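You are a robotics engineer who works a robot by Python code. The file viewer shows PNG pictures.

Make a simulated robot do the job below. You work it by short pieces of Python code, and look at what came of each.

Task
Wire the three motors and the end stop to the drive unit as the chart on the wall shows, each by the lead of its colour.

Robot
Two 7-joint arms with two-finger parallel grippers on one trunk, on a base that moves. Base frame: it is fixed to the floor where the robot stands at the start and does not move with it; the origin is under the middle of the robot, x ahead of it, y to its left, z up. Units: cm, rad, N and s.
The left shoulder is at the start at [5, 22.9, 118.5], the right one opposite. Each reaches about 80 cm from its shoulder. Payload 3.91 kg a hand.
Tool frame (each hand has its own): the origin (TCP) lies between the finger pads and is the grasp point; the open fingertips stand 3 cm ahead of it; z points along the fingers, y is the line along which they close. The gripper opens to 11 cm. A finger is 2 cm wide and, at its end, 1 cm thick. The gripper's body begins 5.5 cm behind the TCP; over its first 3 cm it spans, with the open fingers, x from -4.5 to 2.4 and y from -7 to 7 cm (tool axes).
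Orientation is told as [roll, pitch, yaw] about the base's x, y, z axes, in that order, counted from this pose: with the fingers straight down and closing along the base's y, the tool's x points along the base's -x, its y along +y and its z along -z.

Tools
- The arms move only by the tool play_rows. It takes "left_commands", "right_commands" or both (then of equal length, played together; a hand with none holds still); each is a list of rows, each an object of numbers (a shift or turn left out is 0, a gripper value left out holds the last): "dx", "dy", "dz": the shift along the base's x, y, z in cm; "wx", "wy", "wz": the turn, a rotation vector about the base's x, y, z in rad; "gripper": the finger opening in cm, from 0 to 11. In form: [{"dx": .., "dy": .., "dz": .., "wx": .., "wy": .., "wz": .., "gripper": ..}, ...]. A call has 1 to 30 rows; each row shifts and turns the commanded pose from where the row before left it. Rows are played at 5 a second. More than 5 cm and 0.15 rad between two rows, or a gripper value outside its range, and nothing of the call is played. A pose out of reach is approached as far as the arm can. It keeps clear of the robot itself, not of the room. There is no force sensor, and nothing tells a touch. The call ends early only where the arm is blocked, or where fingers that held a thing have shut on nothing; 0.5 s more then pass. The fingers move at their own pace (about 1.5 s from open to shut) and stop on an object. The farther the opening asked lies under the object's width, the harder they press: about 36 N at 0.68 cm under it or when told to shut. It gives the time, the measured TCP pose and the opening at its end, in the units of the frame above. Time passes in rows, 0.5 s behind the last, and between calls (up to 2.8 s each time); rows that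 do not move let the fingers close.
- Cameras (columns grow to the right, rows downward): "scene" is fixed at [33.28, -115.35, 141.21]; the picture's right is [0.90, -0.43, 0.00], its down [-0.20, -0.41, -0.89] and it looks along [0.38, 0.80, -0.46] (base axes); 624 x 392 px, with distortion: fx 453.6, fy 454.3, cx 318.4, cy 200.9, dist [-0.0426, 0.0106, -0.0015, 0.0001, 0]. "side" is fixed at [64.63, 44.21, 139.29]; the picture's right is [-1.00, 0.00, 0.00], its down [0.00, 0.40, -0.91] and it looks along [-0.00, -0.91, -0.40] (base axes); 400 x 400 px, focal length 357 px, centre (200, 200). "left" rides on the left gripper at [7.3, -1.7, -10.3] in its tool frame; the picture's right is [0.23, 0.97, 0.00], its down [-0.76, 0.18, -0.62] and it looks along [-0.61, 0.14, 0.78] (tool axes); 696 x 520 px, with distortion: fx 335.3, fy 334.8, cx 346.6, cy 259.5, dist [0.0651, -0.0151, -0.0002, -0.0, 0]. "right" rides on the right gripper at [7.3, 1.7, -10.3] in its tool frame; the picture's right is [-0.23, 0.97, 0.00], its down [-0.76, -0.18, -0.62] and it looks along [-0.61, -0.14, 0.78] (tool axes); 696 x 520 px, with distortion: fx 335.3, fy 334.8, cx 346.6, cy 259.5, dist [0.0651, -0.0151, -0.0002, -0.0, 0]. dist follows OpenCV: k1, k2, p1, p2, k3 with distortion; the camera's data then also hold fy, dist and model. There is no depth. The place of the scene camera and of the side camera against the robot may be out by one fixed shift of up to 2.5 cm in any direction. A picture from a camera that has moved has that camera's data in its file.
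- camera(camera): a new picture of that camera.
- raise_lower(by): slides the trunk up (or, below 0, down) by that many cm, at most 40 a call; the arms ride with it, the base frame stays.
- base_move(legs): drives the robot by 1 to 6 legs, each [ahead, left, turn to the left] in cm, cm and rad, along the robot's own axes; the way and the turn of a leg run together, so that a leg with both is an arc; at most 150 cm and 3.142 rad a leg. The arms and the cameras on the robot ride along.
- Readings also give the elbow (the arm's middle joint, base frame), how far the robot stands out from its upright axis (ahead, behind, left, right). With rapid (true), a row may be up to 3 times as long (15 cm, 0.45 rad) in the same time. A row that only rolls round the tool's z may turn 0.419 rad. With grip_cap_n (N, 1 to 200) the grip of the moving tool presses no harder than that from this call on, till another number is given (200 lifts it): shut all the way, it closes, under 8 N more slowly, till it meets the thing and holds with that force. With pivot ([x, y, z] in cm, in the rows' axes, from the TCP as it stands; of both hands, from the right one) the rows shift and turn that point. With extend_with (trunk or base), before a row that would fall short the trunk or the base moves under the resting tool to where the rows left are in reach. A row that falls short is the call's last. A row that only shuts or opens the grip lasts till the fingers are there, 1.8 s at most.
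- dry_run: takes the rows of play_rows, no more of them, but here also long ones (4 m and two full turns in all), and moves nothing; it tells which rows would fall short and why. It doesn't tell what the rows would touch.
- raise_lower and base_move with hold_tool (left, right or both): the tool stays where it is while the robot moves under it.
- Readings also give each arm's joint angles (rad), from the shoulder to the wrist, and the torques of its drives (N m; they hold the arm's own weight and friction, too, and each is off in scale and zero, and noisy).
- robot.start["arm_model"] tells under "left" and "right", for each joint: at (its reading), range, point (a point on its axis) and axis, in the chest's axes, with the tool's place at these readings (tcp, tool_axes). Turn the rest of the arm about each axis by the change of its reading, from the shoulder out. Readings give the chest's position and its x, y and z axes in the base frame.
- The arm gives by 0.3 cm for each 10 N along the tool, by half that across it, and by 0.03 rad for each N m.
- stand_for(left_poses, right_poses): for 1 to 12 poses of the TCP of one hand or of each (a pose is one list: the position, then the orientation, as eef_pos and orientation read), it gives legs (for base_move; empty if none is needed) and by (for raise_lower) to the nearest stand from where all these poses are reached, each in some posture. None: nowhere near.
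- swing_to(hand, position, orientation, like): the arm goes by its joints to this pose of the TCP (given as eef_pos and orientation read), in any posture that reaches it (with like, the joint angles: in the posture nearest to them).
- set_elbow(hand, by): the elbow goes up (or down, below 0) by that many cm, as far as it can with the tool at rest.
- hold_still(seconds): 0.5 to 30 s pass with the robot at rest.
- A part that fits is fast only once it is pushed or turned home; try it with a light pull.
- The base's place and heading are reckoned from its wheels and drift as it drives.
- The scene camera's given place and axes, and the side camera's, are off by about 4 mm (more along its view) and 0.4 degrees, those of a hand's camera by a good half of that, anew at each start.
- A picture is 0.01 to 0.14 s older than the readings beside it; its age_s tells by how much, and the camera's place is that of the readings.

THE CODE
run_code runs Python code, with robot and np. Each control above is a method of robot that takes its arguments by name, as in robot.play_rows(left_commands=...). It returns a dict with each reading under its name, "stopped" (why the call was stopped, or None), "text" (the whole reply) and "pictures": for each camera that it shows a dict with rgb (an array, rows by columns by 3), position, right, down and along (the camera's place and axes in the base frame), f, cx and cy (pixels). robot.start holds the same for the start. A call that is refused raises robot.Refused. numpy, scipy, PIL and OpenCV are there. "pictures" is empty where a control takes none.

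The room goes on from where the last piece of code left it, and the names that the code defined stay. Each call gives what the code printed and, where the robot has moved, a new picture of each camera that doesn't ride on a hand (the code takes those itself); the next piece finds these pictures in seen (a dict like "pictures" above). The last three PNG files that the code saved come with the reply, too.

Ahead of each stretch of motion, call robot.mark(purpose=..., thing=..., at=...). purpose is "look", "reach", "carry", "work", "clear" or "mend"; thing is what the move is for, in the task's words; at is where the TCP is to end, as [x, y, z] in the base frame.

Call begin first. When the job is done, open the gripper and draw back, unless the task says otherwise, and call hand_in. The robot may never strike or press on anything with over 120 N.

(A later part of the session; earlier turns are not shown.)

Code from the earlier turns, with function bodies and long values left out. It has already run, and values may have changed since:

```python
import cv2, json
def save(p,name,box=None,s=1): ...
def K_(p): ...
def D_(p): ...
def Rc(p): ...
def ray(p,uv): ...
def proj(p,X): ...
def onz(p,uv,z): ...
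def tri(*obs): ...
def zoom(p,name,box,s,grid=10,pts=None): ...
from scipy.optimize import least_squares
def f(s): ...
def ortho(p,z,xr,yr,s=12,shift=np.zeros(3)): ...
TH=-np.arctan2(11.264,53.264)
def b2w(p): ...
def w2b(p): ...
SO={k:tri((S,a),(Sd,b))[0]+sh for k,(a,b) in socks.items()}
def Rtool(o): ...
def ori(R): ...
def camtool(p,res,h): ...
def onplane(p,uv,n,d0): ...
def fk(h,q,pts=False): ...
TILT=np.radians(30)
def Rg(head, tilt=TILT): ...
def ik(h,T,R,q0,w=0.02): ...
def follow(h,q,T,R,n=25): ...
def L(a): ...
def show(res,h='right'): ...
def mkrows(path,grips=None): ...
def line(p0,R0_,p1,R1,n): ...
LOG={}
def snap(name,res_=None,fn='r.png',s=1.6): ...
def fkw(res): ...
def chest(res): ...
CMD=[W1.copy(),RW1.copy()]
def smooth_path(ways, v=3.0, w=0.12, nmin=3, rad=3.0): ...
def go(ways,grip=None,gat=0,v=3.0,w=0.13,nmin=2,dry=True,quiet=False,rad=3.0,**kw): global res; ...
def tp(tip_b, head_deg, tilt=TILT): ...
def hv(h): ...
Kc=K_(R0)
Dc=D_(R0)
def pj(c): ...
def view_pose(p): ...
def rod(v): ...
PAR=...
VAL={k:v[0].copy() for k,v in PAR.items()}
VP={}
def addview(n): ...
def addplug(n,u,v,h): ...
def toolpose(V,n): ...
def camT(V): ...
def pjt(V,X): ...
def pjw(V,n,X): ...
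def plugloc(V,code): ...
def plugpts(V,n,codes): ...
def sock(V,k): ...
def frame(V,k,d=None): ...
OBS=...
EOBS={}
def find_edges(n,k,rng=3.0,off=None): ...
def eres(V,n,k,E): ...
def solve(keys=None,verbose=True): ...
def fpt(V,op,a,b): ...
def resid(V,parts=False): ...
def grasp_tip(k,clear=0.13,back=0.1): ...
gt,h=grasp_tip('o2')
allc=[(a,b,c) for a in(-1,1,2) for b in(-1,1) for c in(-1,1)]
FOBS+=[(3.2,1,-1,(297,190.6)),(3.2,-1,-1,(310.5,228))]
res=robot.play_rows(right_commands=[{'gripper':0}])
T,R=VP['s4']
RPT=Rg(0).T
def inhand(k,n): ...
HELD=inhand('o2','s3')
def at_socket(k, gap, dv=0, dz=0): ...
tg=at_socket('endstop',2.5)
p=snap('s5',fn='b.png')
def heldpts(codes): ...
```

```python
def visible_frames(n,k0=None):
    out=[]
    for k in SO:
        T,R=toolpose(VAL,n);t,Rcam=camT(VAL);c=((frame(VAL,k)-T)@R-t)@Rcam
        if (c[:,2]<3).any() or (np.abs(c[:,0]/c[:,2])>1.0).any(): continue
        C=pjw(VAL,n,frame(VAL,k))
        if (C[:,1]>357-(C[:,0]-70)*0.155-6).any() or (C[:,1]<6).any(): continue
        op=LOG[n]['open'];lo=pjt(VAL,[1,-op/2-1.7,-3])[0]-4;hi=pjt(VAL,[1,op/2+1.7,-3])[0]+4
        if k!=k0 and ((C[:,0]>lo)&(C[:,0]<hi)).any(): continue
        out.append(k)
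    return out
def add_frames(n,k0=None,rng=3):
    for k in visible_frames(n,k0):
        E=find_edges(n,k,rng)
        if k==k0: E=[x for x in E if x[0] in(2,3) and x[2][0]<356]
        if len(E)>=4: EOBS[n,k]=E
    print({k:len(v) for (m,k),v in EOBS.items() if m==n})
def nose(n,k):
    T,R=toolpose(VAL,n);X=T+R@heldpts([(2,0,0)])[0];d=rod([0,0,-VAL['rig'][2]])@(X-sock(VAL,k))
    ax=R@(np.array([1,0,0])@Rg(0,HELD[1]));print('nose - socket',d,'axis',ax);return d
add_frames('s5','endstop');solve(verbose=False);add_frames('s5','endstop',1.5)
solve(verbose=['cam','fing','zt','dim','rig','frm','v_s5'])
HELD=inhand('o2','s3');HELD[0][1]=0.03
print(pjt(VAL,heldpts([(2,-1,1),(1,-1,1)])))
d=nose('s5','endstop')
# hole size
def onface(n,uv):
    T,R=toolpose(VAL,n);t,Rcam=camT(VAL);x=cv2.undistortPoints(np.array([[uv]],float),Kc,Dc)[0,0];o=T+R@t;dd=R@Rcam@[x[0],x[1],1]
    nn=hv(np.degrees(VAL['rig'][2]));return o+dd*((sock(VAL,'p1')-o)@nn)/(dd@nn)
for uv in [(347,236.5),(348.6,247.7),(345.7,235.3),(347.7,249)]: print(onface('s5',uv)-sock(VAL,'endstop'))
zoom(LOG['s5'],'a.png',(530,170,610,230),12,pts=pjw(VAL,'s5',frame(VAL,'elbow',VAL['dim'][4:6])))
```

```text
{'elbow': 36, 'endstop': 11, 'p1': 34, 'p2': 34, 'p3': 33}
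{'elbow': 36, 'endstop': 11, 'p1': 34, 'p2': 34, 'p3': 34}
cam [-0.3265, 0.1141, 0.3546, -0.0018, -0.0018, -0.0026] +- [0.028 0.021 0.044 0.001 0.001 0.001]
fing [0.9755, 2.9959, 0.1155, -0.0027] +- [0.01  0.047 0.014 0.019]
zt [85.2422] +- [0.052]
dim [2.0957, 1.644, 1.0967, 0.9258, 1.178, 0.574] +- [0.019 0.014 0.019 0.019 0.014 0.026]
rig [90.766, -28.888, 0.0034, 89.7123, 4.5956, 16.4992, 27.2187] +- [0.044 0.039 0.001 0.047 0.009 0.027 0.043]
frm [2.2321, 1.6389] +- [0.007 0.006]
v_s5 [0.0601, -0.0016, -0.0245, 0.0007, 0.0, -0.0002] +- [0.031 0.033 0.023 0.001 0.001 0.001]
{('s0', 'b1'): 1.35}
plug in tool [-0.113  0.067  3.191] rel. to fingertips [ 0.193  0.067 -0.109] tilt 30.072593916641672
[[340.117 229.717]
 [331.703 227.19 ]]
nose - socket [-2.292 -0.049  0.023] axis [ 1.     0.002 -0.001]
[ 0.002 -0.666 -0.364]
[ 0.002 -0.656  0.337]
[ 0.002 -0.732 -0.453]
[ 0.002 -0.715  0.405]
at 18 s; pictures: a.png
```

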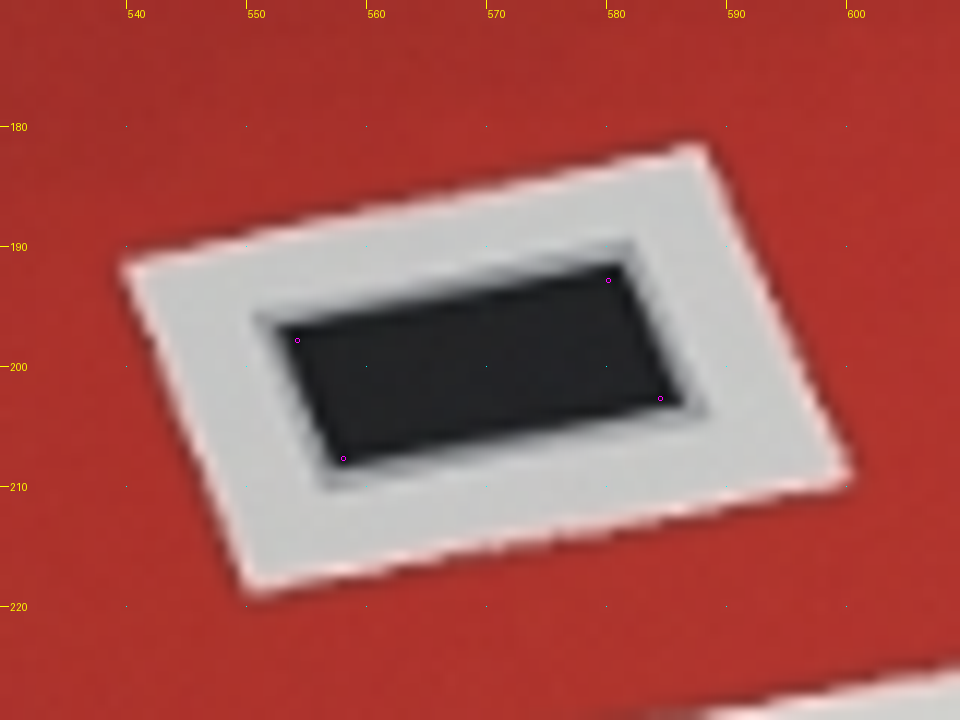

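```python
def shift(db,n=None,grip=None,**kw):
    # small straight move in rig axes
    global res
    d=b2w(rod([0,0,VAL['rig'][2]])@np.array(db,float));n=n or max(2,int(np.ceil(np.linalg.norm(d)/0.7)))
    path=[(CMD[0]+d*i/n,CMD[1]) for i in range(n+1)]
    res=robot.play_rows(right_commands=mkrows(path,[grip]+[None]*(n-1)),**kw)
    CMD[0]=CMD[0]+d
    show(res);print('  err(b)',w2b(np.array(res['right_eef_pos'])-CMD[0]),'fk err',w2b(fkw(res)[0]-CMD[0]))
    if res['stopped']: print(res['text'])
    return res
def locate(n,k,fn='a.png'):
    p=snap(n,fn=None);addview(n)
    add_frames(n,k,4);solve(['v_'+n],verbose=False);add_frames(n,k,1.5);solve(['v_'+n],verbose=['v_'+n])
    if fn: zoom(p,fn,(290,160,400,280),8,pts=np.r_[pjt(VAL,heldpts([(2,-1,1),(1,-1,1),(-1,-1,1),(-1,-1,-1),(-1,1,-1)])),pjw(VAL,n,frame(VAL,k))])
    return nose(n,k)
robot.mark(purpose='carry',thing='orange lead into the end stop',at=L(at_socket('endstop',-0.93)[0]))
shift([-d[0]-0.3,-d[1],-d[2]])
d=locate('s6','endstop')
```

```text
stopped None t 19.1 pos(b) [ 86.672 -12.355  92.33 ] ori [-0.002, -0.524, -0.204] open 1.56
  q [1.131, 0.216, -1.143, 1.204, 0.649, -1.353, 0.88] tq [13.93, 0.01, 4.94, 2.93, -0.38, 0.29, 0.04] chest [21.52, -10.85, 118.4]
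  err(b) [ 0.058 -0.015 -0.065] fk err [ 0.118 -0.06  -0.012]
{'elbow': 36, 'endstop': 6, 'p1': 36, 'p2': 36, 'p3': 35}
{'elbow': 36, 'endstop': 6, 'p1': 36, 'p2': 36, 'p3': 36}
v_s6 [-0.0095, -0.0475, -0.0219, 0.0001, 0.0001, 0.0005] +- [0.006 0.008 0.006 0.    0.001 0.   ]
{('s0', 'b1'): 1.35}
nose - socket [-0.356 -0.001 -0.052] axis [ 1.     0.002 -0.   ]
at 19 s; pictures: scene, side, a.png
```

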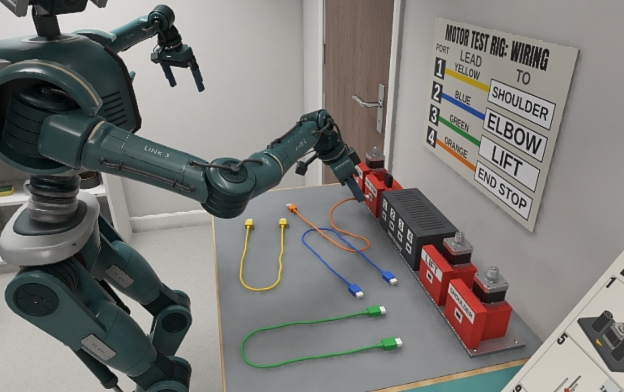

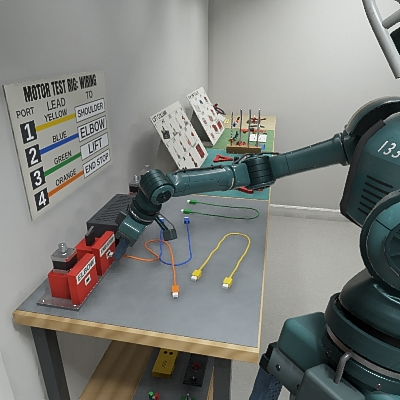

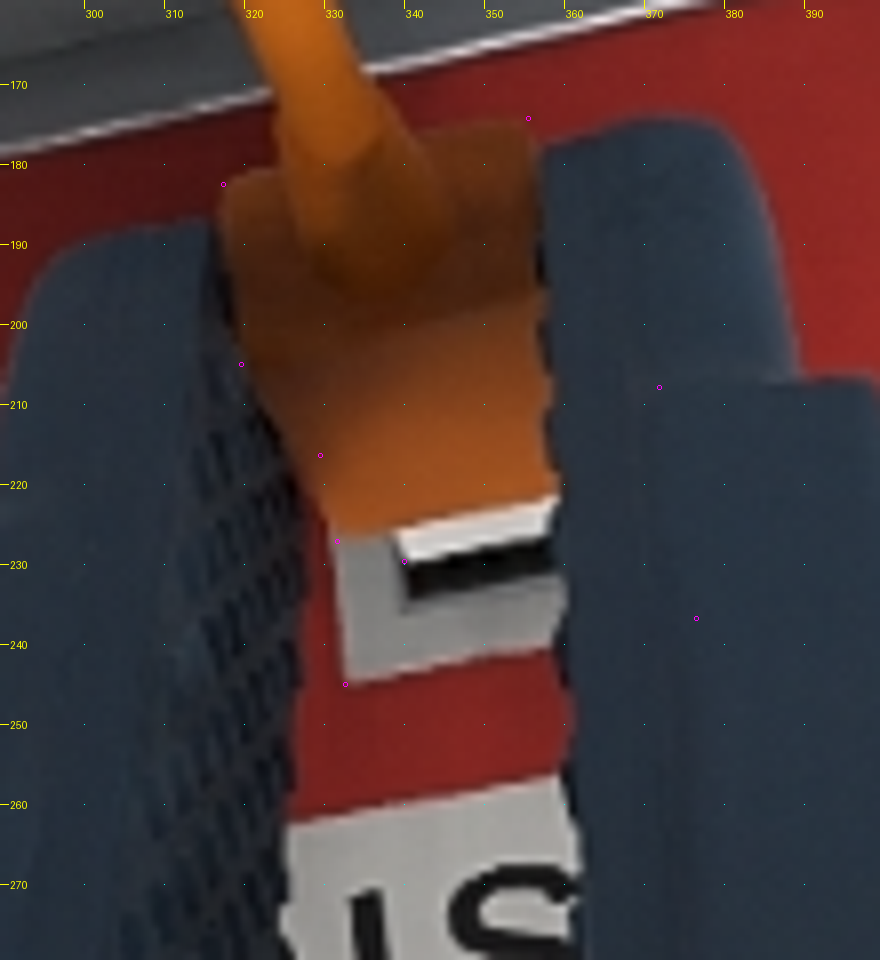

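```python
def steps(ds,grips=None,**kw):
    global res
    path=[tuple(CMD)]
    for db in ds: path.append((path[-1][0]+b2w(rod([0,0,VAL['rig'][2]])@np.array(db,float)),CMD[1]))
    res=robot.play_rows(right_commands=mkrows(path,grips),**kw);CMD[0]=path[-1][0]
    show(res);print('  err(b)',w2b(np.array(res['right_eef_pos'])-CMD[0]),'fk err',w2b(fkw(res)[0]-CMD[0]))
    if res['stopped']: print(res['text'])
    return res
def force(r1,r0):
    c,Rb=chest(r1);t,r_,Ps,As=fk('right',np.array(r1['right_joint angles']),True);t=t+3*r_[:,2]
    J=np.cross(As,t-Ps)/100;dt=np.array(r1['right_joint torques'])-r0['right_joint torques'];w=1/np.array([.6,.6,.4,.4,.15,.15,.1])
    return w2b(Rb@np.linalg.lstsq(J*w[:,None],dt*w,rcond=None)[0])
r0=res
steps([[0.2,-d[1],-d[2]],[0.3,0,0],[0.4,0,0],[0.35,0,0],[0.25,0,0]])
print('force',force(res,r0))
d=locate('s7','endstop')
```

```text
stopped None t 20.3 pos(b) [ 87.572 -12.359  92.49 ] ori [-0.006, -0.512, -0.206] open 1.56
  q [1.15, 0.183, -1.136, 1.124, 0.667, -1.339, 0.841] tq [17.29, -0.58, 5.95, 1.67, -1.66, 2.11, -0.03] chest [21.39, -10.82, 118.5]
  err(b) [-0.541 -0.025  0.043] fk err [-0.478  0.02   0.11 ]
force [12.216  2.436 -1.117]
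{'elbow': 36, 'p1': 36, 'p2': 36}
{'elbow': 36, 'p1': 36, 'p2': 36}
v_s7 [-0.0289, -0.0621, -0.0499, 0.0005, 0.0002, 0.001] +- [0.005 0.009 0.006 0.    0.001 0.001]
{('s0', 'b1'): 1.35}
nose - socket [ 0.501  0.033 -0.009] axis [ 1.     0.    -0.014]
at 20 s; pictures: scene, side, a.png
```

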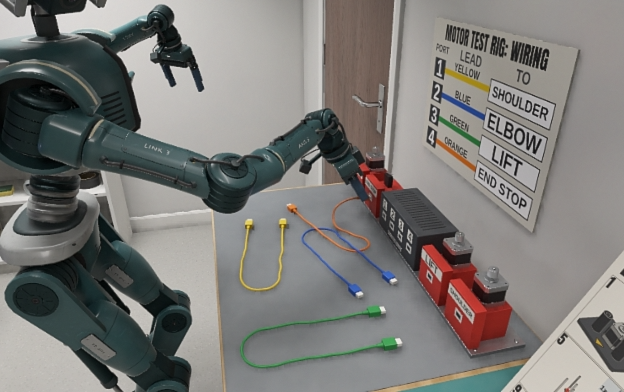

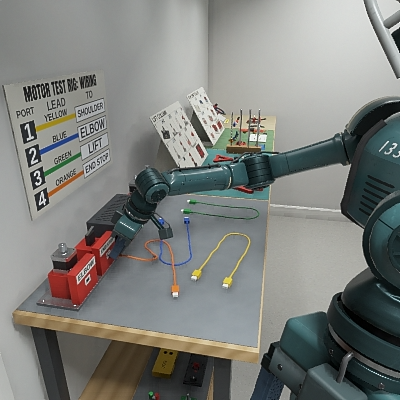

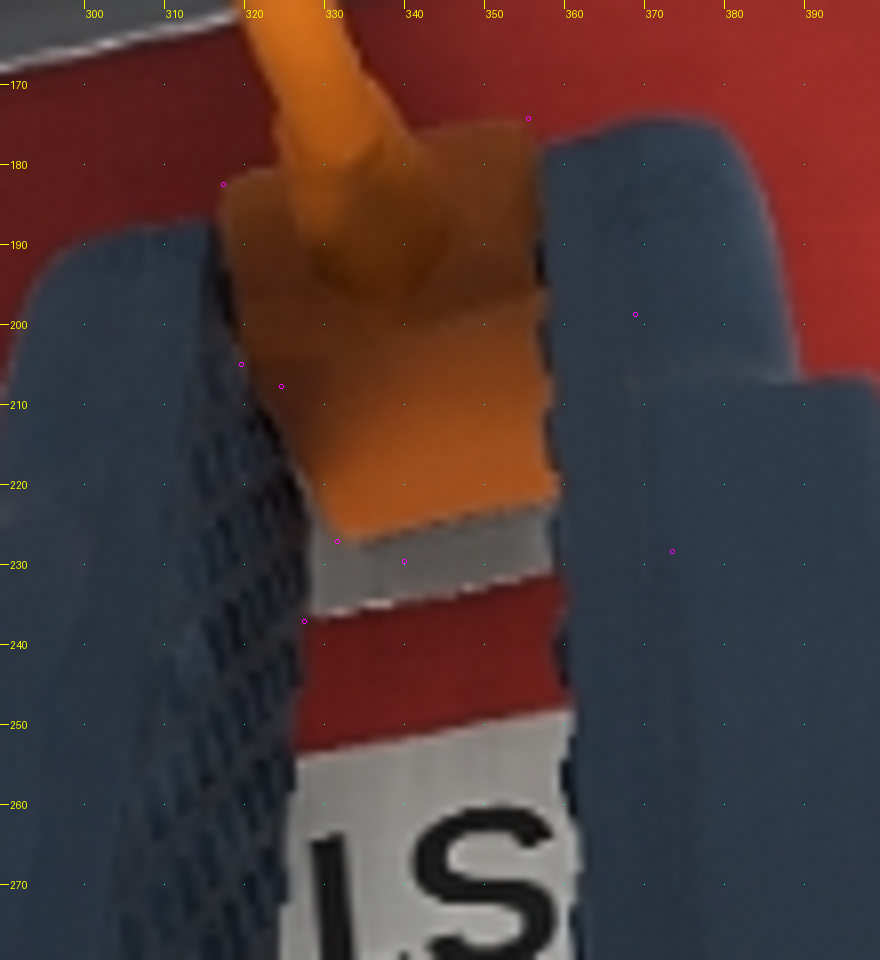

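```python
robot.mark(purpose='work',thing='press the orange plug home in the end stop',at=L(at_socket('endstop',-0.93)[0]))
steps([[0.3,0,0],[0.3,0,0]])
print('force',force(res,r0))
d=locate('s8','endstop')
sd=robot.camera(camera='side')['pictures']['side'];zoom(sd,'b.png',(90,225,150,280),12)
```

```text
stopped None t 20.9 pos(b) [ 88.138 -12.331  92.35 ] ori [-0.007, -0.507, -0.207] open 1.56
  q [1.157, 0.169, -1.134, 1.089, 0.672, -1.33, 0.824] tq [18.45, -0.44, 6.77, 1.7, -1.98, 2.82, -0.11] chest [21.34, -10.82, 118.5]
  err(b) [-0.575  0.001 -0.097] fk err [-0.673  0.025  0.073]
force [15.896  3.361 -0.68 ]
{'elbow': 36, 'p1': 36, 'p2': 36}
{'elbow': 36, 'p1': 36, 'p2': 36}
v_s8 [-0.01, -0.0098, 0.0635, 0.0009, -0.0, 0.0002] +- [0.005 0.009 0.005 0.    0.001 0.001]
{('s0', 'b1'): 1.35}
nose - socket [ 0.921  0.027 -0.016] axis [ 1.    -0.001 -0.019]
at 21 s; pictures: scene, side, a.png, b.png
```

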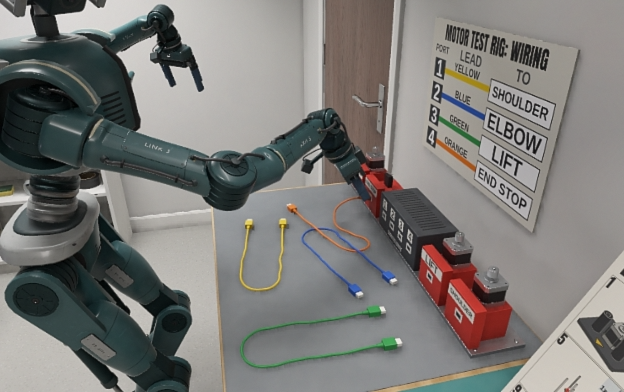

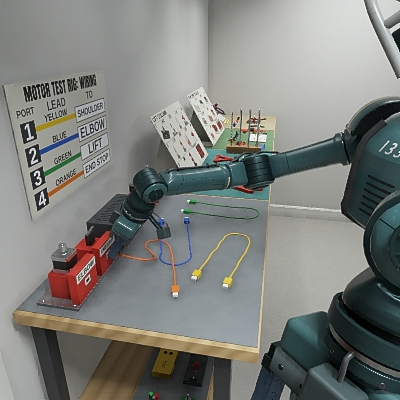

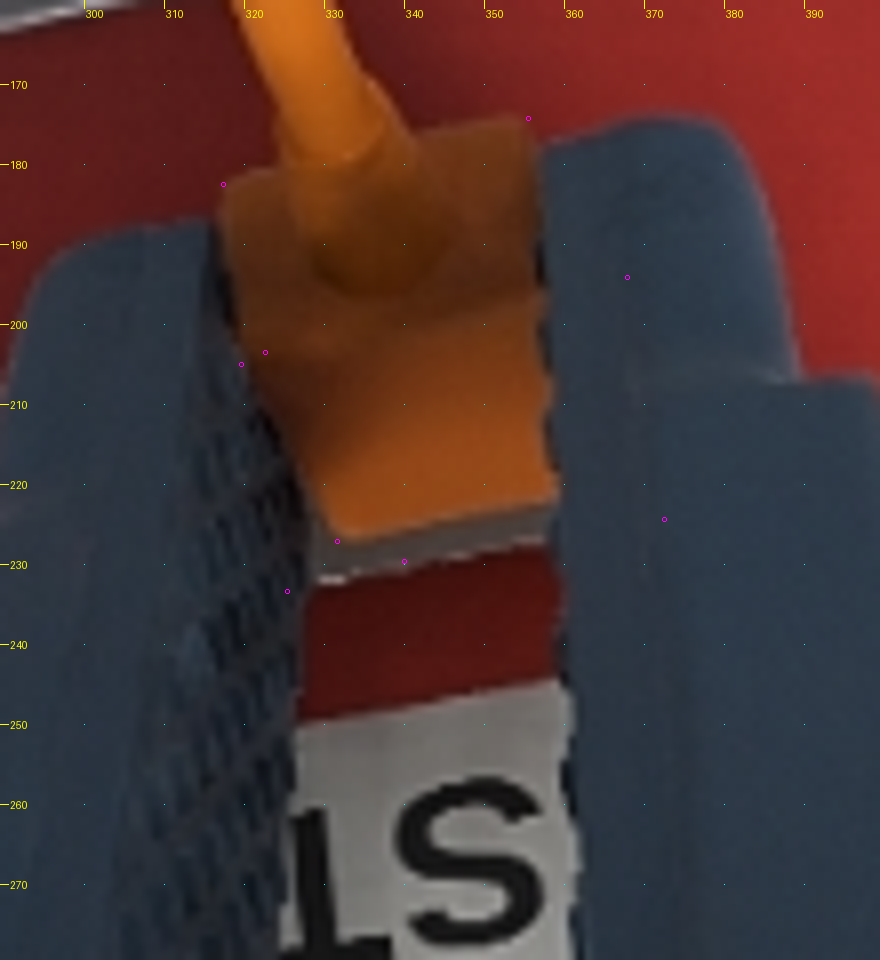

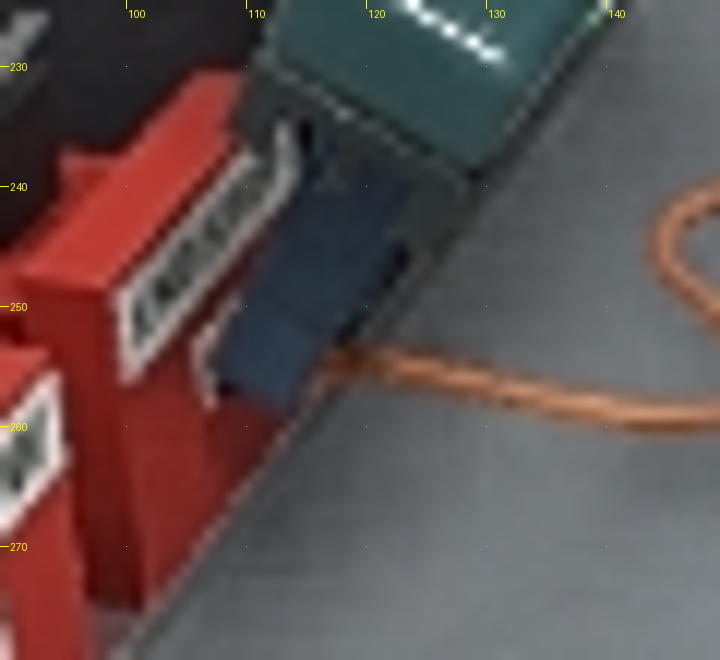

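```python
steps([[0.25,0,0]])
print('force',force(res,r0))
d=locate('s9','endstop',None)
robot.mark(purpose='work',thing='light pull on the orange plug in the end stop',at=L(at_socket('endstop',-0.93)[0]))
over=0.82+0.25-(d[0]-0.921)
steps([[-(over+0.2)/3,0,0]]*3)
print('force',force(res,r0))
d=locate('s10','endstop')
```

```text
stopped None t 21.3 pos(b) [ 88.16  -12.337  92.37 ] ori [-0.01, -0.498, -0.205] open 1.56
  q [1.161, 0.166, -1.133, 1.077, 0.679, -1.333, 0.815] tq [20.06, 0.61, 7.38, 0.81, -2.99, 3.85, -0.06] chest [21.33, -10.75, 118.53]
  err(b) [-0.803 -0.006 -0.077] fk err [-0.847 -0.037  0.129]
force [23.9    3.517 -1.697]
{'elbow': 36, 'p1': 36, 'p2': 36}
{'elbow': 36, 'p1': 36, 'p2': 36}
v_s9 [-0.0498, -0.0013, 0.0269, 0.0019, 0.0001, -0.0004] +- [0.005 0.009 0.005 0.    0.001 0.001]
{('s0', 'b1'): 1.35}
nose - socket [ 0.927  0.029 -0.023] axis [ 1.     0.    -0.027]
stopped None t 22.2 pos(b) [ 88.089 -12.341  92.3  ] ori [-0.001, -0.527, -0.206] open 1.56
  q [1.145, 0.188, -1.133, 1.133, 0.653, -1.33, 0.845] tq [14.44, -0.88, 4.99, 3.82, 0.02, -0.04, -0.02] chest [21.61, -10.72, 118.37]
  err(b) [ 0.39  -0.006 -0.147] fk err [ 0.218  0.1   -0.091]
force [-4.128  0.083  2.471]
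{'elbow': 36, 'p1': 32, 'p2': 36}
{'elbow': 36, 'p1': 32, 'p2': 36}
v_s10 [-0.0027, -0.0448, 0.0829, -0.0007, 0.0, 0.0001] +- [0.005 0.009 0.005 0.    0.001 0.001]
{('s0', 'b1'): 1.35}
nose - socket [ 0.919  0.023 -0.001] axis [1.    0.001 0.   ]
at 22 s; pictures: scene, side, a.png
```

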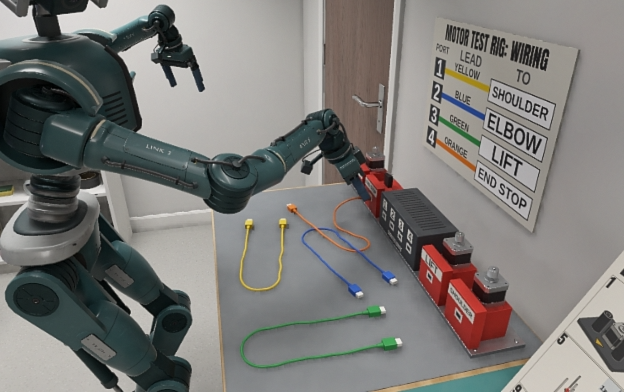

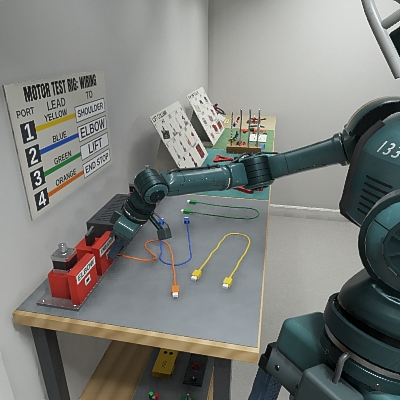

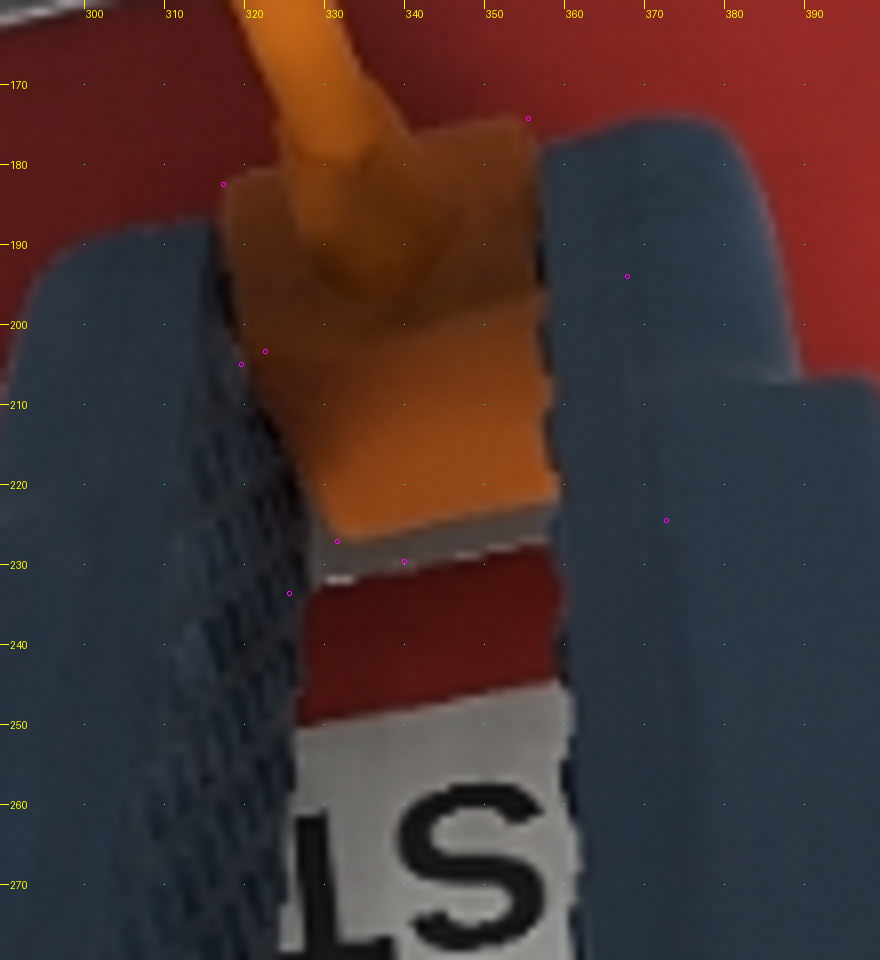

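```python
def curtip(): return w2b(CMD[0]+3*CMD[1][:,2])
def release(thing,op=3.3):
    robot.mark(purpose='clear',thing=thing,at=L(CMD[0]+b2w([-2,0,4])))
    steps([[0,0,0]],[op])
release('orange plug in the end stop')
gt,h=grasp_tip('b2');print(gt,h)
hg=h+5;gt2=gt+[-0.3,0,0]
robot.mark(purpose='reach',thing='blue lead',at=L(tp(gt2,hg)[0]))
go([tp(curtip()+[-2.5,0,4.8],0),tp(gt2+[-1,5,8],hg+8),tp(gt2+[0,0,4]-1.0*hv(hg),hg)],grip=3.8,gat=4)
p=snap('s11',fn='b.png');addview('s11')
zoom(p,'a.png',(280,90,420,220),8,pts=pjw(VAL,'s11',plugpts(VAL,'b2',allc)))
```

```text
stopped None t 23.0 pos(b) [ 87.805 -12.35   92.5  ] ori [-0.001, -0.529, -0.206] open 3.26
  q [1.143, 0.19, -1.133, 1.141, 0.651, -1.333, 0.85] tq [14.29, -0.47, 5.05, 2.67, -0.25, 0.31, -0.06] chest [21.4, -10.77, 118.3]
  err(b) [ 0.106 -0.015  0.053] fk err [-0.085  0.038 -0.093]
[ 85.533 -38.868  85.865] -73.61430662020676
stopped None t 26.5 pos(b) [ 84.384 -36.48   92.52 ] ori [0.003, -0.522, -1.407] open 3.78
  q [1.077, 0.449, -0.953, 1.145, 0.478, -1.758, 1.628] tq [13.78, 1.89, 4.63, 2.88, -0.38, -0.04, -0.01] chest [21.56, -10.78, 118.6]
  rows 15 err(b) [0.062 0.06  0.057] fk err [0.069 0.043 0.132] rot [ 0.002 -0.002  0.   ]
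at 26 s; pictures: scene, side, b.png, a.png
```

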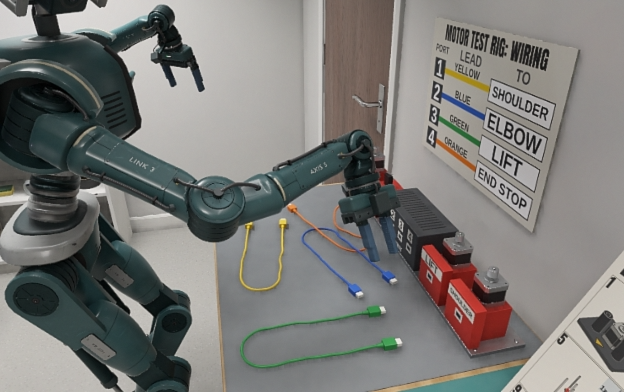

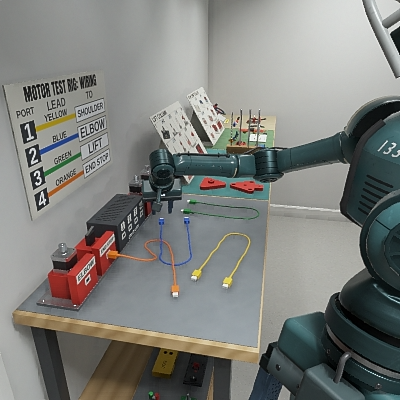

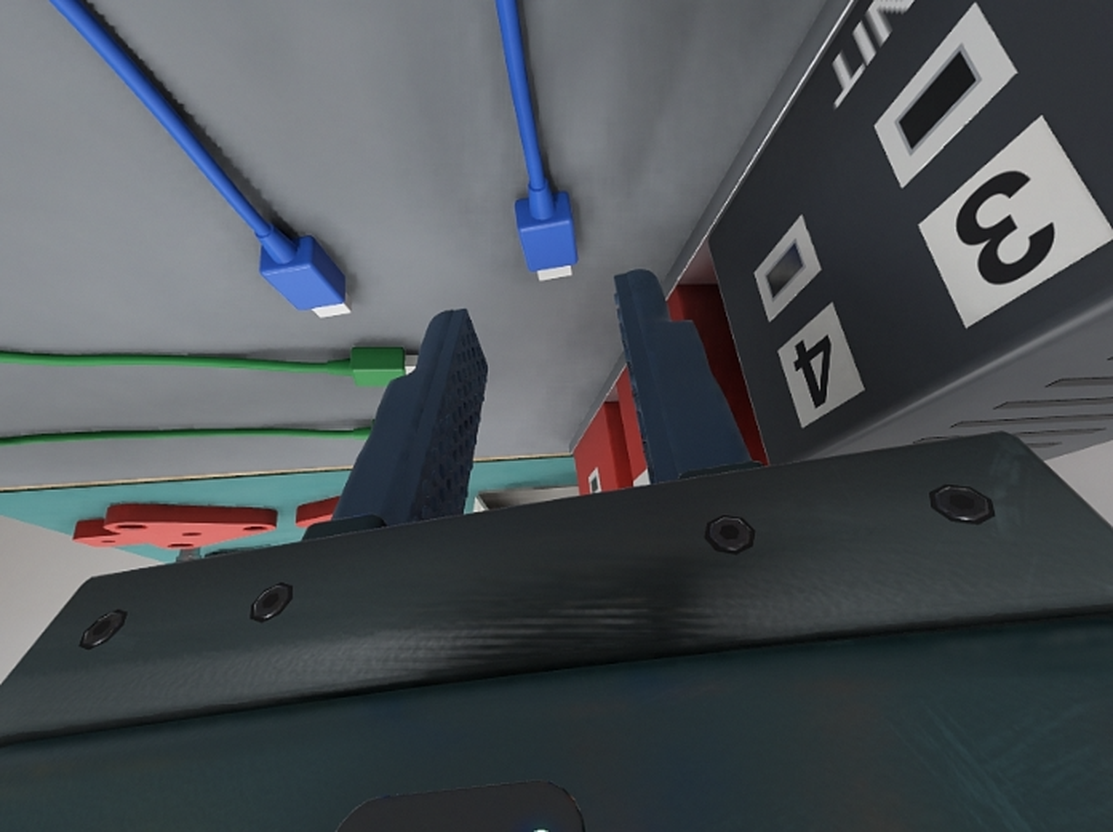

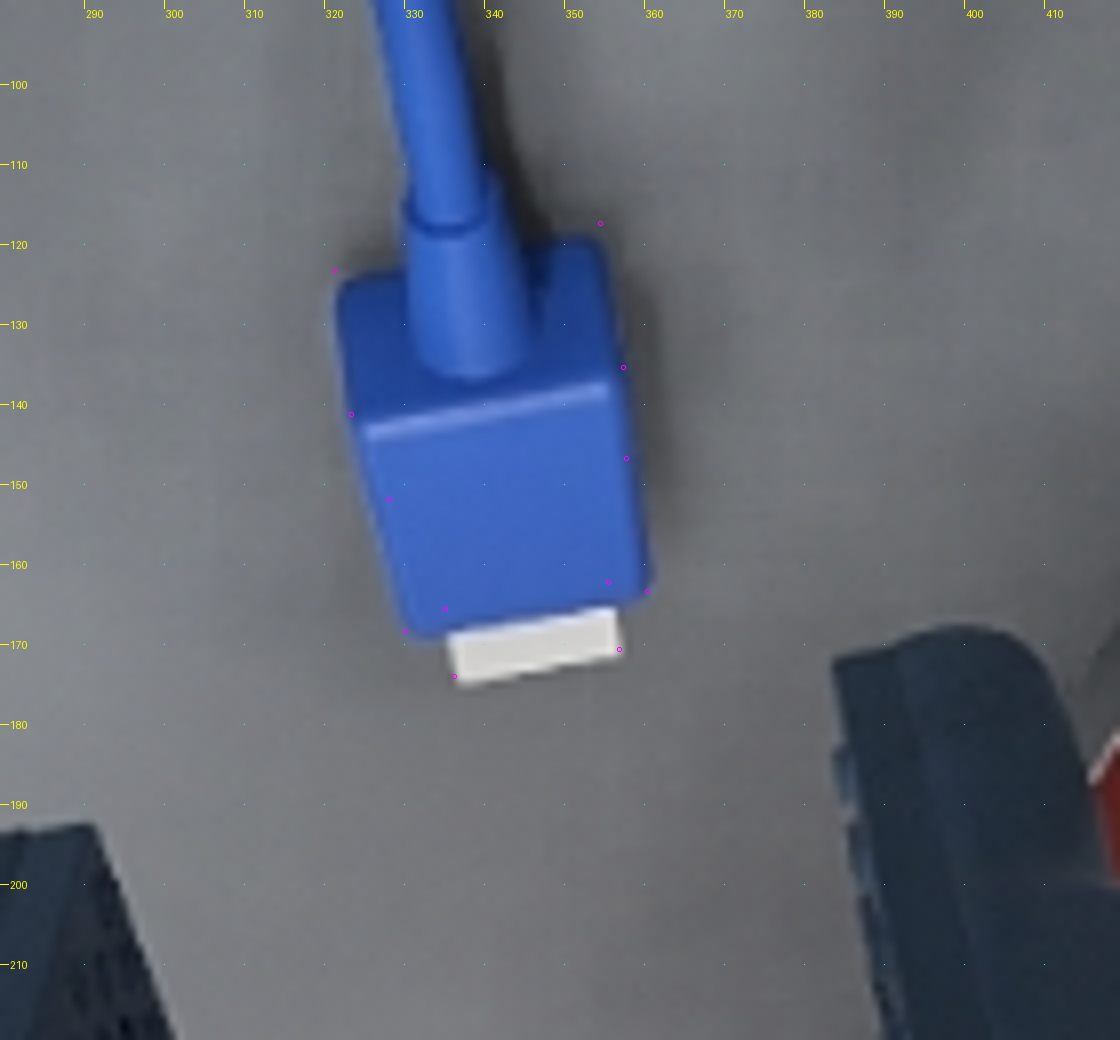

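```python
OBS['s11','b2']={(-1,-1,1):(323.4,143),(-1,1,1):(357.6,137),(1,-1,1):(329.7,169.8),(1,1,1):(361,164.2),(-1,-1,-1):(321.2,124.5),(-1,1,-1):(354.6,118.5),(2,-1,1):(336.5,175),(2,1,1):(357.3,171.3)}
FOBS+=[(3.8,1,-1,(291.3,192.2)),(3.8,1,1,(383.4,171.8))]
for it in range(2):
    for k in ('p3','p4'): EOBS['s11',k]=find_edges('s11',k,5 if it==0 else 2)
    solve(['v_s11','b2'],verbose=False)
import time;t0=time.time()
for n in ('s7','s8','s9'):
    for k in list(EOBS):
        if k[0]==n: del EOBS[k]
    del PAR['v_'+n]
solve(verbose=['cam','fing','zt','dim','rig','frm','v_s11','b2']);print(time.time()-t0)
HELD=inhand('o2','s3');HELD[0][1]=0.03;print(pjt(VAL,heldpts([(2,-1,1)])));nose('s10','endstop')
print('top edge',onface('s11',(600,247)),onface('s1',(300,249)),onface('s1',(384,242.5)))
gt,h=grasp_tip('b2');hg=h+5;gt2=gt+[-0.3,0,0];print(gt2,hg)
T,R=tp(gt2,hg)
for c in [(-2.4,5.8,-5.5),(2.4,5.8,-5.5),(-2.4,6.5,-7),(2.4,6.5,-7),(2.4,7,-8.5),(1.5,3.5,-4)]: print(c,w2b(T+R@c))
```

```text
cam [-0.3385, 0.1099, 0.361, -0.0019, -0.0014, -0.0027] +- [0.024 0.016 0.037 0.001 0.001 0.001]
fing [0.9733, 2.9883, 0.1053, -0.0014] +- [0.01  0.046 0.012 0.019]
zt [85.2404] +- [0.047]
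dim [2.0905, 1.6466, 1.1002, 0.9271, 1.1795, 0.5698] +- [0.018 0.013 0.018 0.018 0.013 0.025]
rig [90.778, -28.8685, 0.0034, 89.6992, 4.5979, 16.5039, 27.2269] +- [0.027 0.025 0.001 0.042 0.007 0.022 0.035]
frm [2.228, 1.6389] +- [0.004 0.004]
b2 [85.5755, -38.9773, -1.2797] +- [0.033 0.036 0.008]
v_s11 [0.0115, -0.0063, -0.051, 0.0002, -0.0003, -0.0] +- [0.028 0.028 0.019 0.001 0.001 0.001]
{('s0', 'b1'): 1.34}
2.294304370880127
plug in tool [-0.119  0.067  3.192] rel. to fingertips [ 0.199  0.067 -0.107] tilt 30.077079258473553
[[340.112 229.742]]
nose - socket [0.909 0.024 0.008] axis [ 1.     0.001 -0.   ]
top edge [ 90.792 -32.844  94.591] [ 90.776 -28.212  94.325] [ 90.744 -19.102  94.317]
[ 85.247 -38.882  85.863] -68.31988629717175
(-2.4, 5.8, -5.5) [ 89.834 -34.721  94.424]
(2.4, 5.8, -5.5) [ 88.299 -30.858  92.024]
(-2.4, 6.5, -7) [ 90.208 -33.765  95.723]
(2.4, 6.5, -7) [ 88.672 -29.903  93.323]
(2.4, 7, -8.5) [ 88.86  -29.021  94.622]
(1.5, 3.5, -4) [ 86.726 -33.129  91.175]
at 26 s; pictures: none, as the robot has not moved
```

```python
def down_and_grip(gt,hg):
    global res
    tg=tp(gt,hg);path=smooth_path([tuple(CMD),tg],1.8,.12,2)
    rows=mkrows(path,[3.0]+[None]*(len(path)-2))+[{'gripper':0}]
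    res=robot.play_rows(right_commands=rows);CMD[:]=[tg[0].copy(),tg[1].copy()];show(res)
    if res['stopped']: print(res['text'])
hg=h+3;gt2=gt+[-0.15,0,0]
robot.mark(purpose='reach',thing='blue lead',at=L(tp(gt2,hg)[0]))
down_and_grip(gt2,hg)
p=snap('s12',fn='b.png',s=1.2);addview('s12');T,R=VP['s12'];print('tip centre',T+3*R[:,2],gt2)
for it in range(2):
    EOBS['s12','p3']=find_edges('s12','p3',5 if it==0 else 2);EOBS['s12','p4']=find_edges('s12','p4',3 if it==0 else 2)
    solve(['v_s12'],verbose=['v_s12'])
HELD=inhand('b2','s12');HELD[0][1]=0.03
HC=[(2,-1,1),(1,-1,1),(-1,-1,1),(-1,-1,-1),(-1,1,-1)]
zoom(p,'a.png',(290,160,400,250),9,pts=pjt(VAL,heldpts(HC)))
```

```text
stopped None t 28.2 pos(b) [ 84.887 -37.509  88.51 ] ori [0.001, -0.523, -1.434] open 1.6
  q [1.054, 0.422, -0.99, 1.026, 0.473, -1.649, 1.651] tq [13.99, 1.14, 4.13, 2.66, -0.35, 0.03, 0.0] chest [21.45, -10.88, 118.45]
tip centre [ 85.393 -38.945  85.913] [ 85.397 -38.882  85.863]
v_s12 [0.0237, 0.0303, 0.0305, 0.0001, 0.0001, 0.0004] +- [0.018 0.014 0.013 0.001 0.001 0.001]
{('s0', 'b1'): 1.34}
v_s12 [0.0036, 0.0439, 0.0387, 0.0001, -0.0, 0.0002] +- [0.023 0.017 0.014 0.001 0.001 0.001]
{('s0', 'b1'): 1.34}
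plug in tool [-0.034  0.142  3.206] rel. to fingertips [ 0.133  0.142 -0.162] tilt 29.959235963984213
at 28 s; pictures: scene, side, b.png, a.png
```

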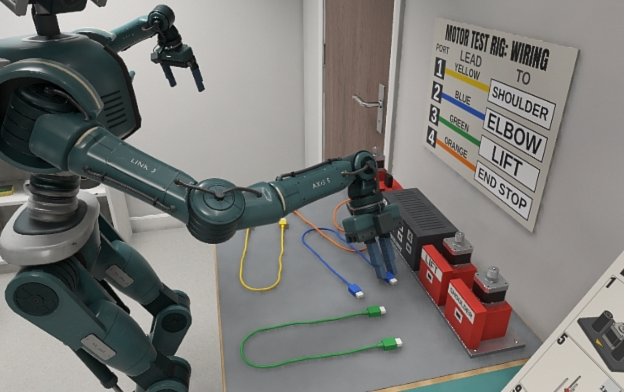

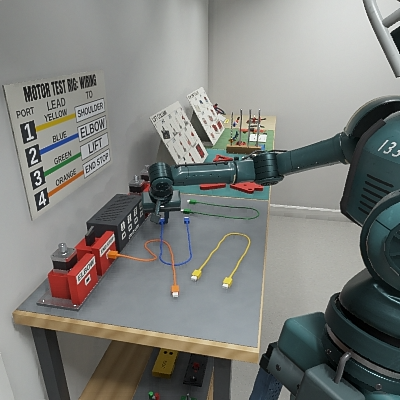

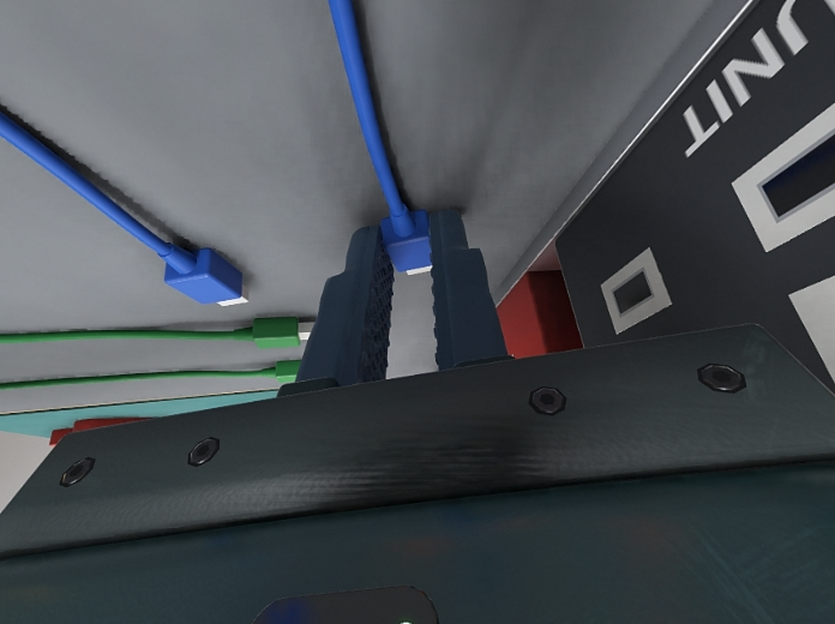

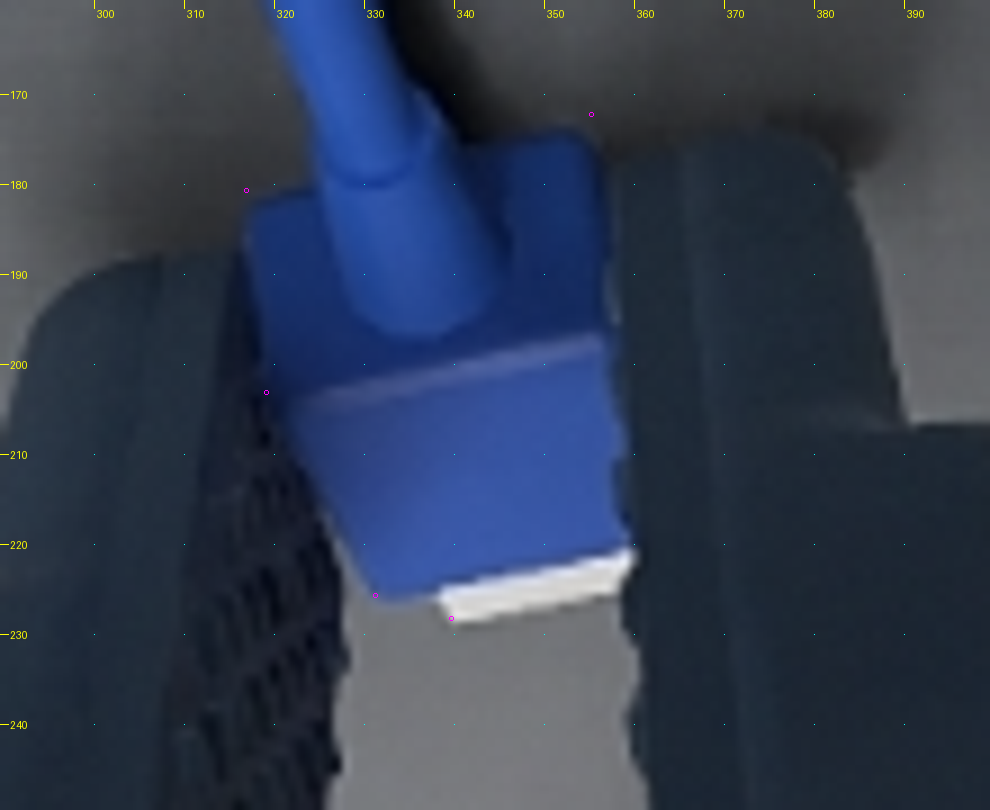

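```python
def fit_held(obs):
    global HELD
    c0,t0_=HELD[0].copy(),HELD[1];sg=np.array([.07,.04,.04,.01])
    def mk(z): x=z*sg;return (c0+RPT@x[:3],t0_+x[3])
    def f(z):
        global HELD
        HELD=mk(z);wt=np.array([1/.2 if c[0]==2 else 1/.6 for c in obs])[:,None]
        return np.r_[((pjt(VAL,heldpts(list(obs)))-np.array(list(obs.values())))*wt).ravel(),z]
    o=least_squares(f,np.zeros(4));HELD=mk(o.x);print('held shift',o.x*sg,'res',o.fun[:-4])
fit_held({(2,-1,1):(339.7,228.8),(-1,-1,-1):(316.5,182.3),(-1,1,-1):(355,173.6)})
tg=at_socket('elbow',2.0)
robot.mark(purpose='carry',thing='blue lead to the elbow motor',at=L(tg[0]))
go([tp(gt2+[-0.5,1,5.5],hg+6),tp([85,-26,98],-25),tp([85.3,-10,97],0),tg],v=2.6,w=0.13,rad=5)
d=locate('s13','elbow');save(LOG['s13'],'b.png',s=1.2)
```

```text
held shift [ 0.047 -0.015  0.018  0.006] res [-0.285  0.261  0.682 -0.845  0.196 -0.209]
stopped None t 32.8 pos(b) [85.223 -1.592 92.51 ] ori [-0.003, -0.525, -0.209] open 1.6
  q [1.166, -0.073, -1.175, 0.984, 0.569, -1.367, 0.972] tq [14.42, -1.92, 4.58, 3.22, -0.26, 0.25, -0.06] chest [21.49, -10.78, 118.57]
  rows 21 err(b) [0.207 0.084 0.079] fk err [0.259 0.017 0.195] rot [-0.003  0.004 -0.006]
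{'elbow': 12, 'p1': 34}
{'elbow': 12, 'p1': 34}
v_s13 [-0.0121, 0.0123, -0.0427, 0.0009, 0.0002, -0.0002] +- [0.021 0.011 0.014 0.001 0.001 0.001]
{('s0', 'b1'): 1.34}
nose - socket [-1.817  0.048  0.06 ] axis [ 1.    -0.002 -0.005]
at 33 s; pictures: scene, side, a.png, b.png
```

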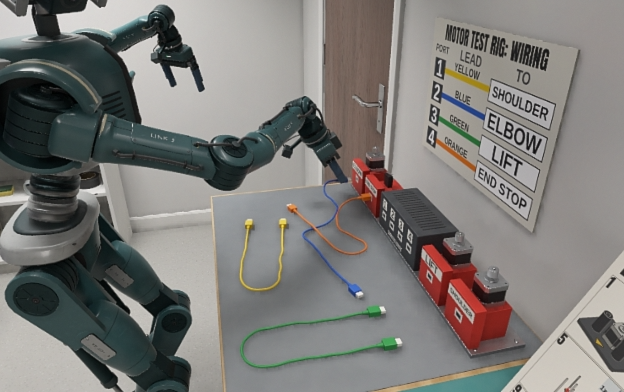

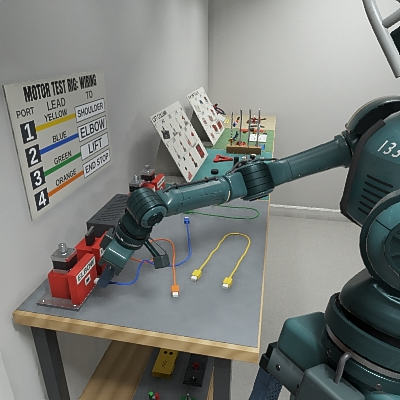

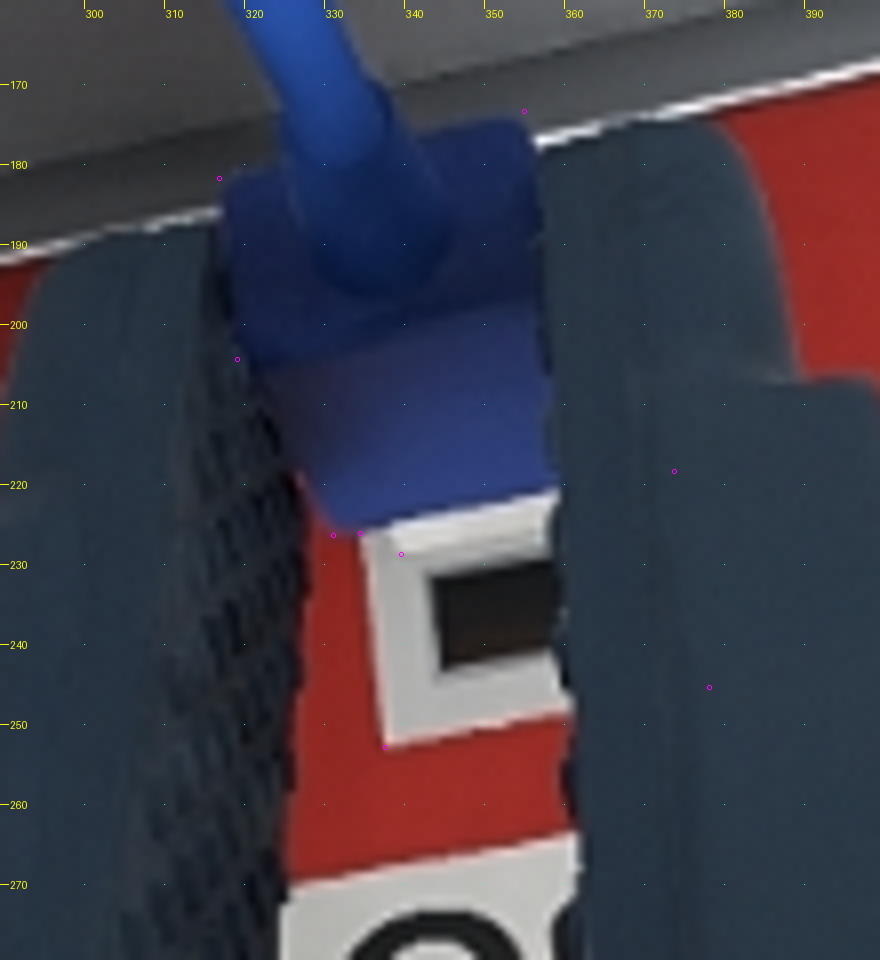

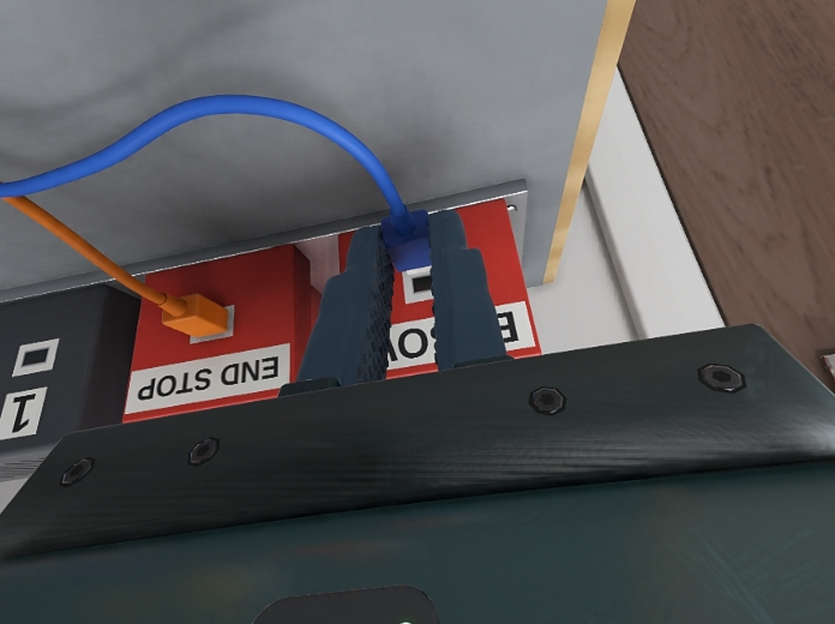

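```python
NV=[13]
def nv(): NV[0]+=1;return 's%d'%NV[0]
del OBS['s0','b1']
def show(res,h='right'): print('stopped',res['stopped'],'t',res['time'],'pos(b)',w2b(res[h+'_eef_pos']),'open',res[h+'_opening'],'q',res[h+'_joint angles'])
def to_mouth(k,thing):
    global d,r0
    robot.mark(purpose='carry',thing=thing,at=L(at_socket(k,-0.92)[0]))
    g=-d[0]-0.3;steps([[g*.5,0.02-d[1],-d[2]],[g*.33,0,0],[g*.17,0,0]]);r0=res
    d=locate(nv(),k,'a.png')
def press(k,thing,over=0.95):
    global d,OVER
    robot.mark(purpose='work',thing=thing,at=L(at_socket(k,-0.92)[0]))
    tot=-d[0]+0.92+over;d0=d[0]
    steps([[0.2,0.02-d[1],-d[2]],[0.3,0,0]]+[[(tot-.5)*a,0,0] for a in(.27,.3,.27,.16)])
    F=force(res,r0);print('force',F);d=locate(nv(),k,'b.png');OVER=d0+tot-d[0];return F
to_mouth('elbow','blue lead into the elbow motor')
if abs(d[1])<.13 and abs(d[2])<.13: press('elbow','press the blue plug home in the elbow motor')
```

```text
stopped None t 33.7 pos(b) [86.678 -1.56  92.46 ] open 1.6 q [1.187, -0.112, -1.164, 0.878, 0.579, -1.318, 0.927]
  err(b) [0.145 0.139 0.089] fk err [0.126 0.209 0.158]
{'elbow': 9}
{'elbow': 8}
v_s14 [-0.0375, -0.0537, -0.0572, -0.0, 0.0002, -0.0002] +- [0.036 0.016 0.02  0.001 0.001 0.001]
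{}
nose - socket [-0.417  0.056 -0.013] axis [ 1.    -0.002 -0.006]
stopped None t 35.3 pos(b) [87.986 -1.559 92.42 ] open 1.6 q [1.227, -0.18, -1.138, 0.698, 0.611, -1.267, 0.843]
  err(b) [-0.834  0.167  0.036] fk err [-0.748  0.08   0.113]
force [24.756  4.434 -3.134]
{}
{}
v_s15 [0.0, 0.0, 0.0, 0.0, 0.0, 0.0] +- [0.04  0.04  0.04  0.001 0.001 0.001]
{}
nose - socket [ 0.953  0.013 -0.08 ] axis [ 1.    -0.001 -0.031]
at 35 s; pictures: scene, side, a.png, b.png
```

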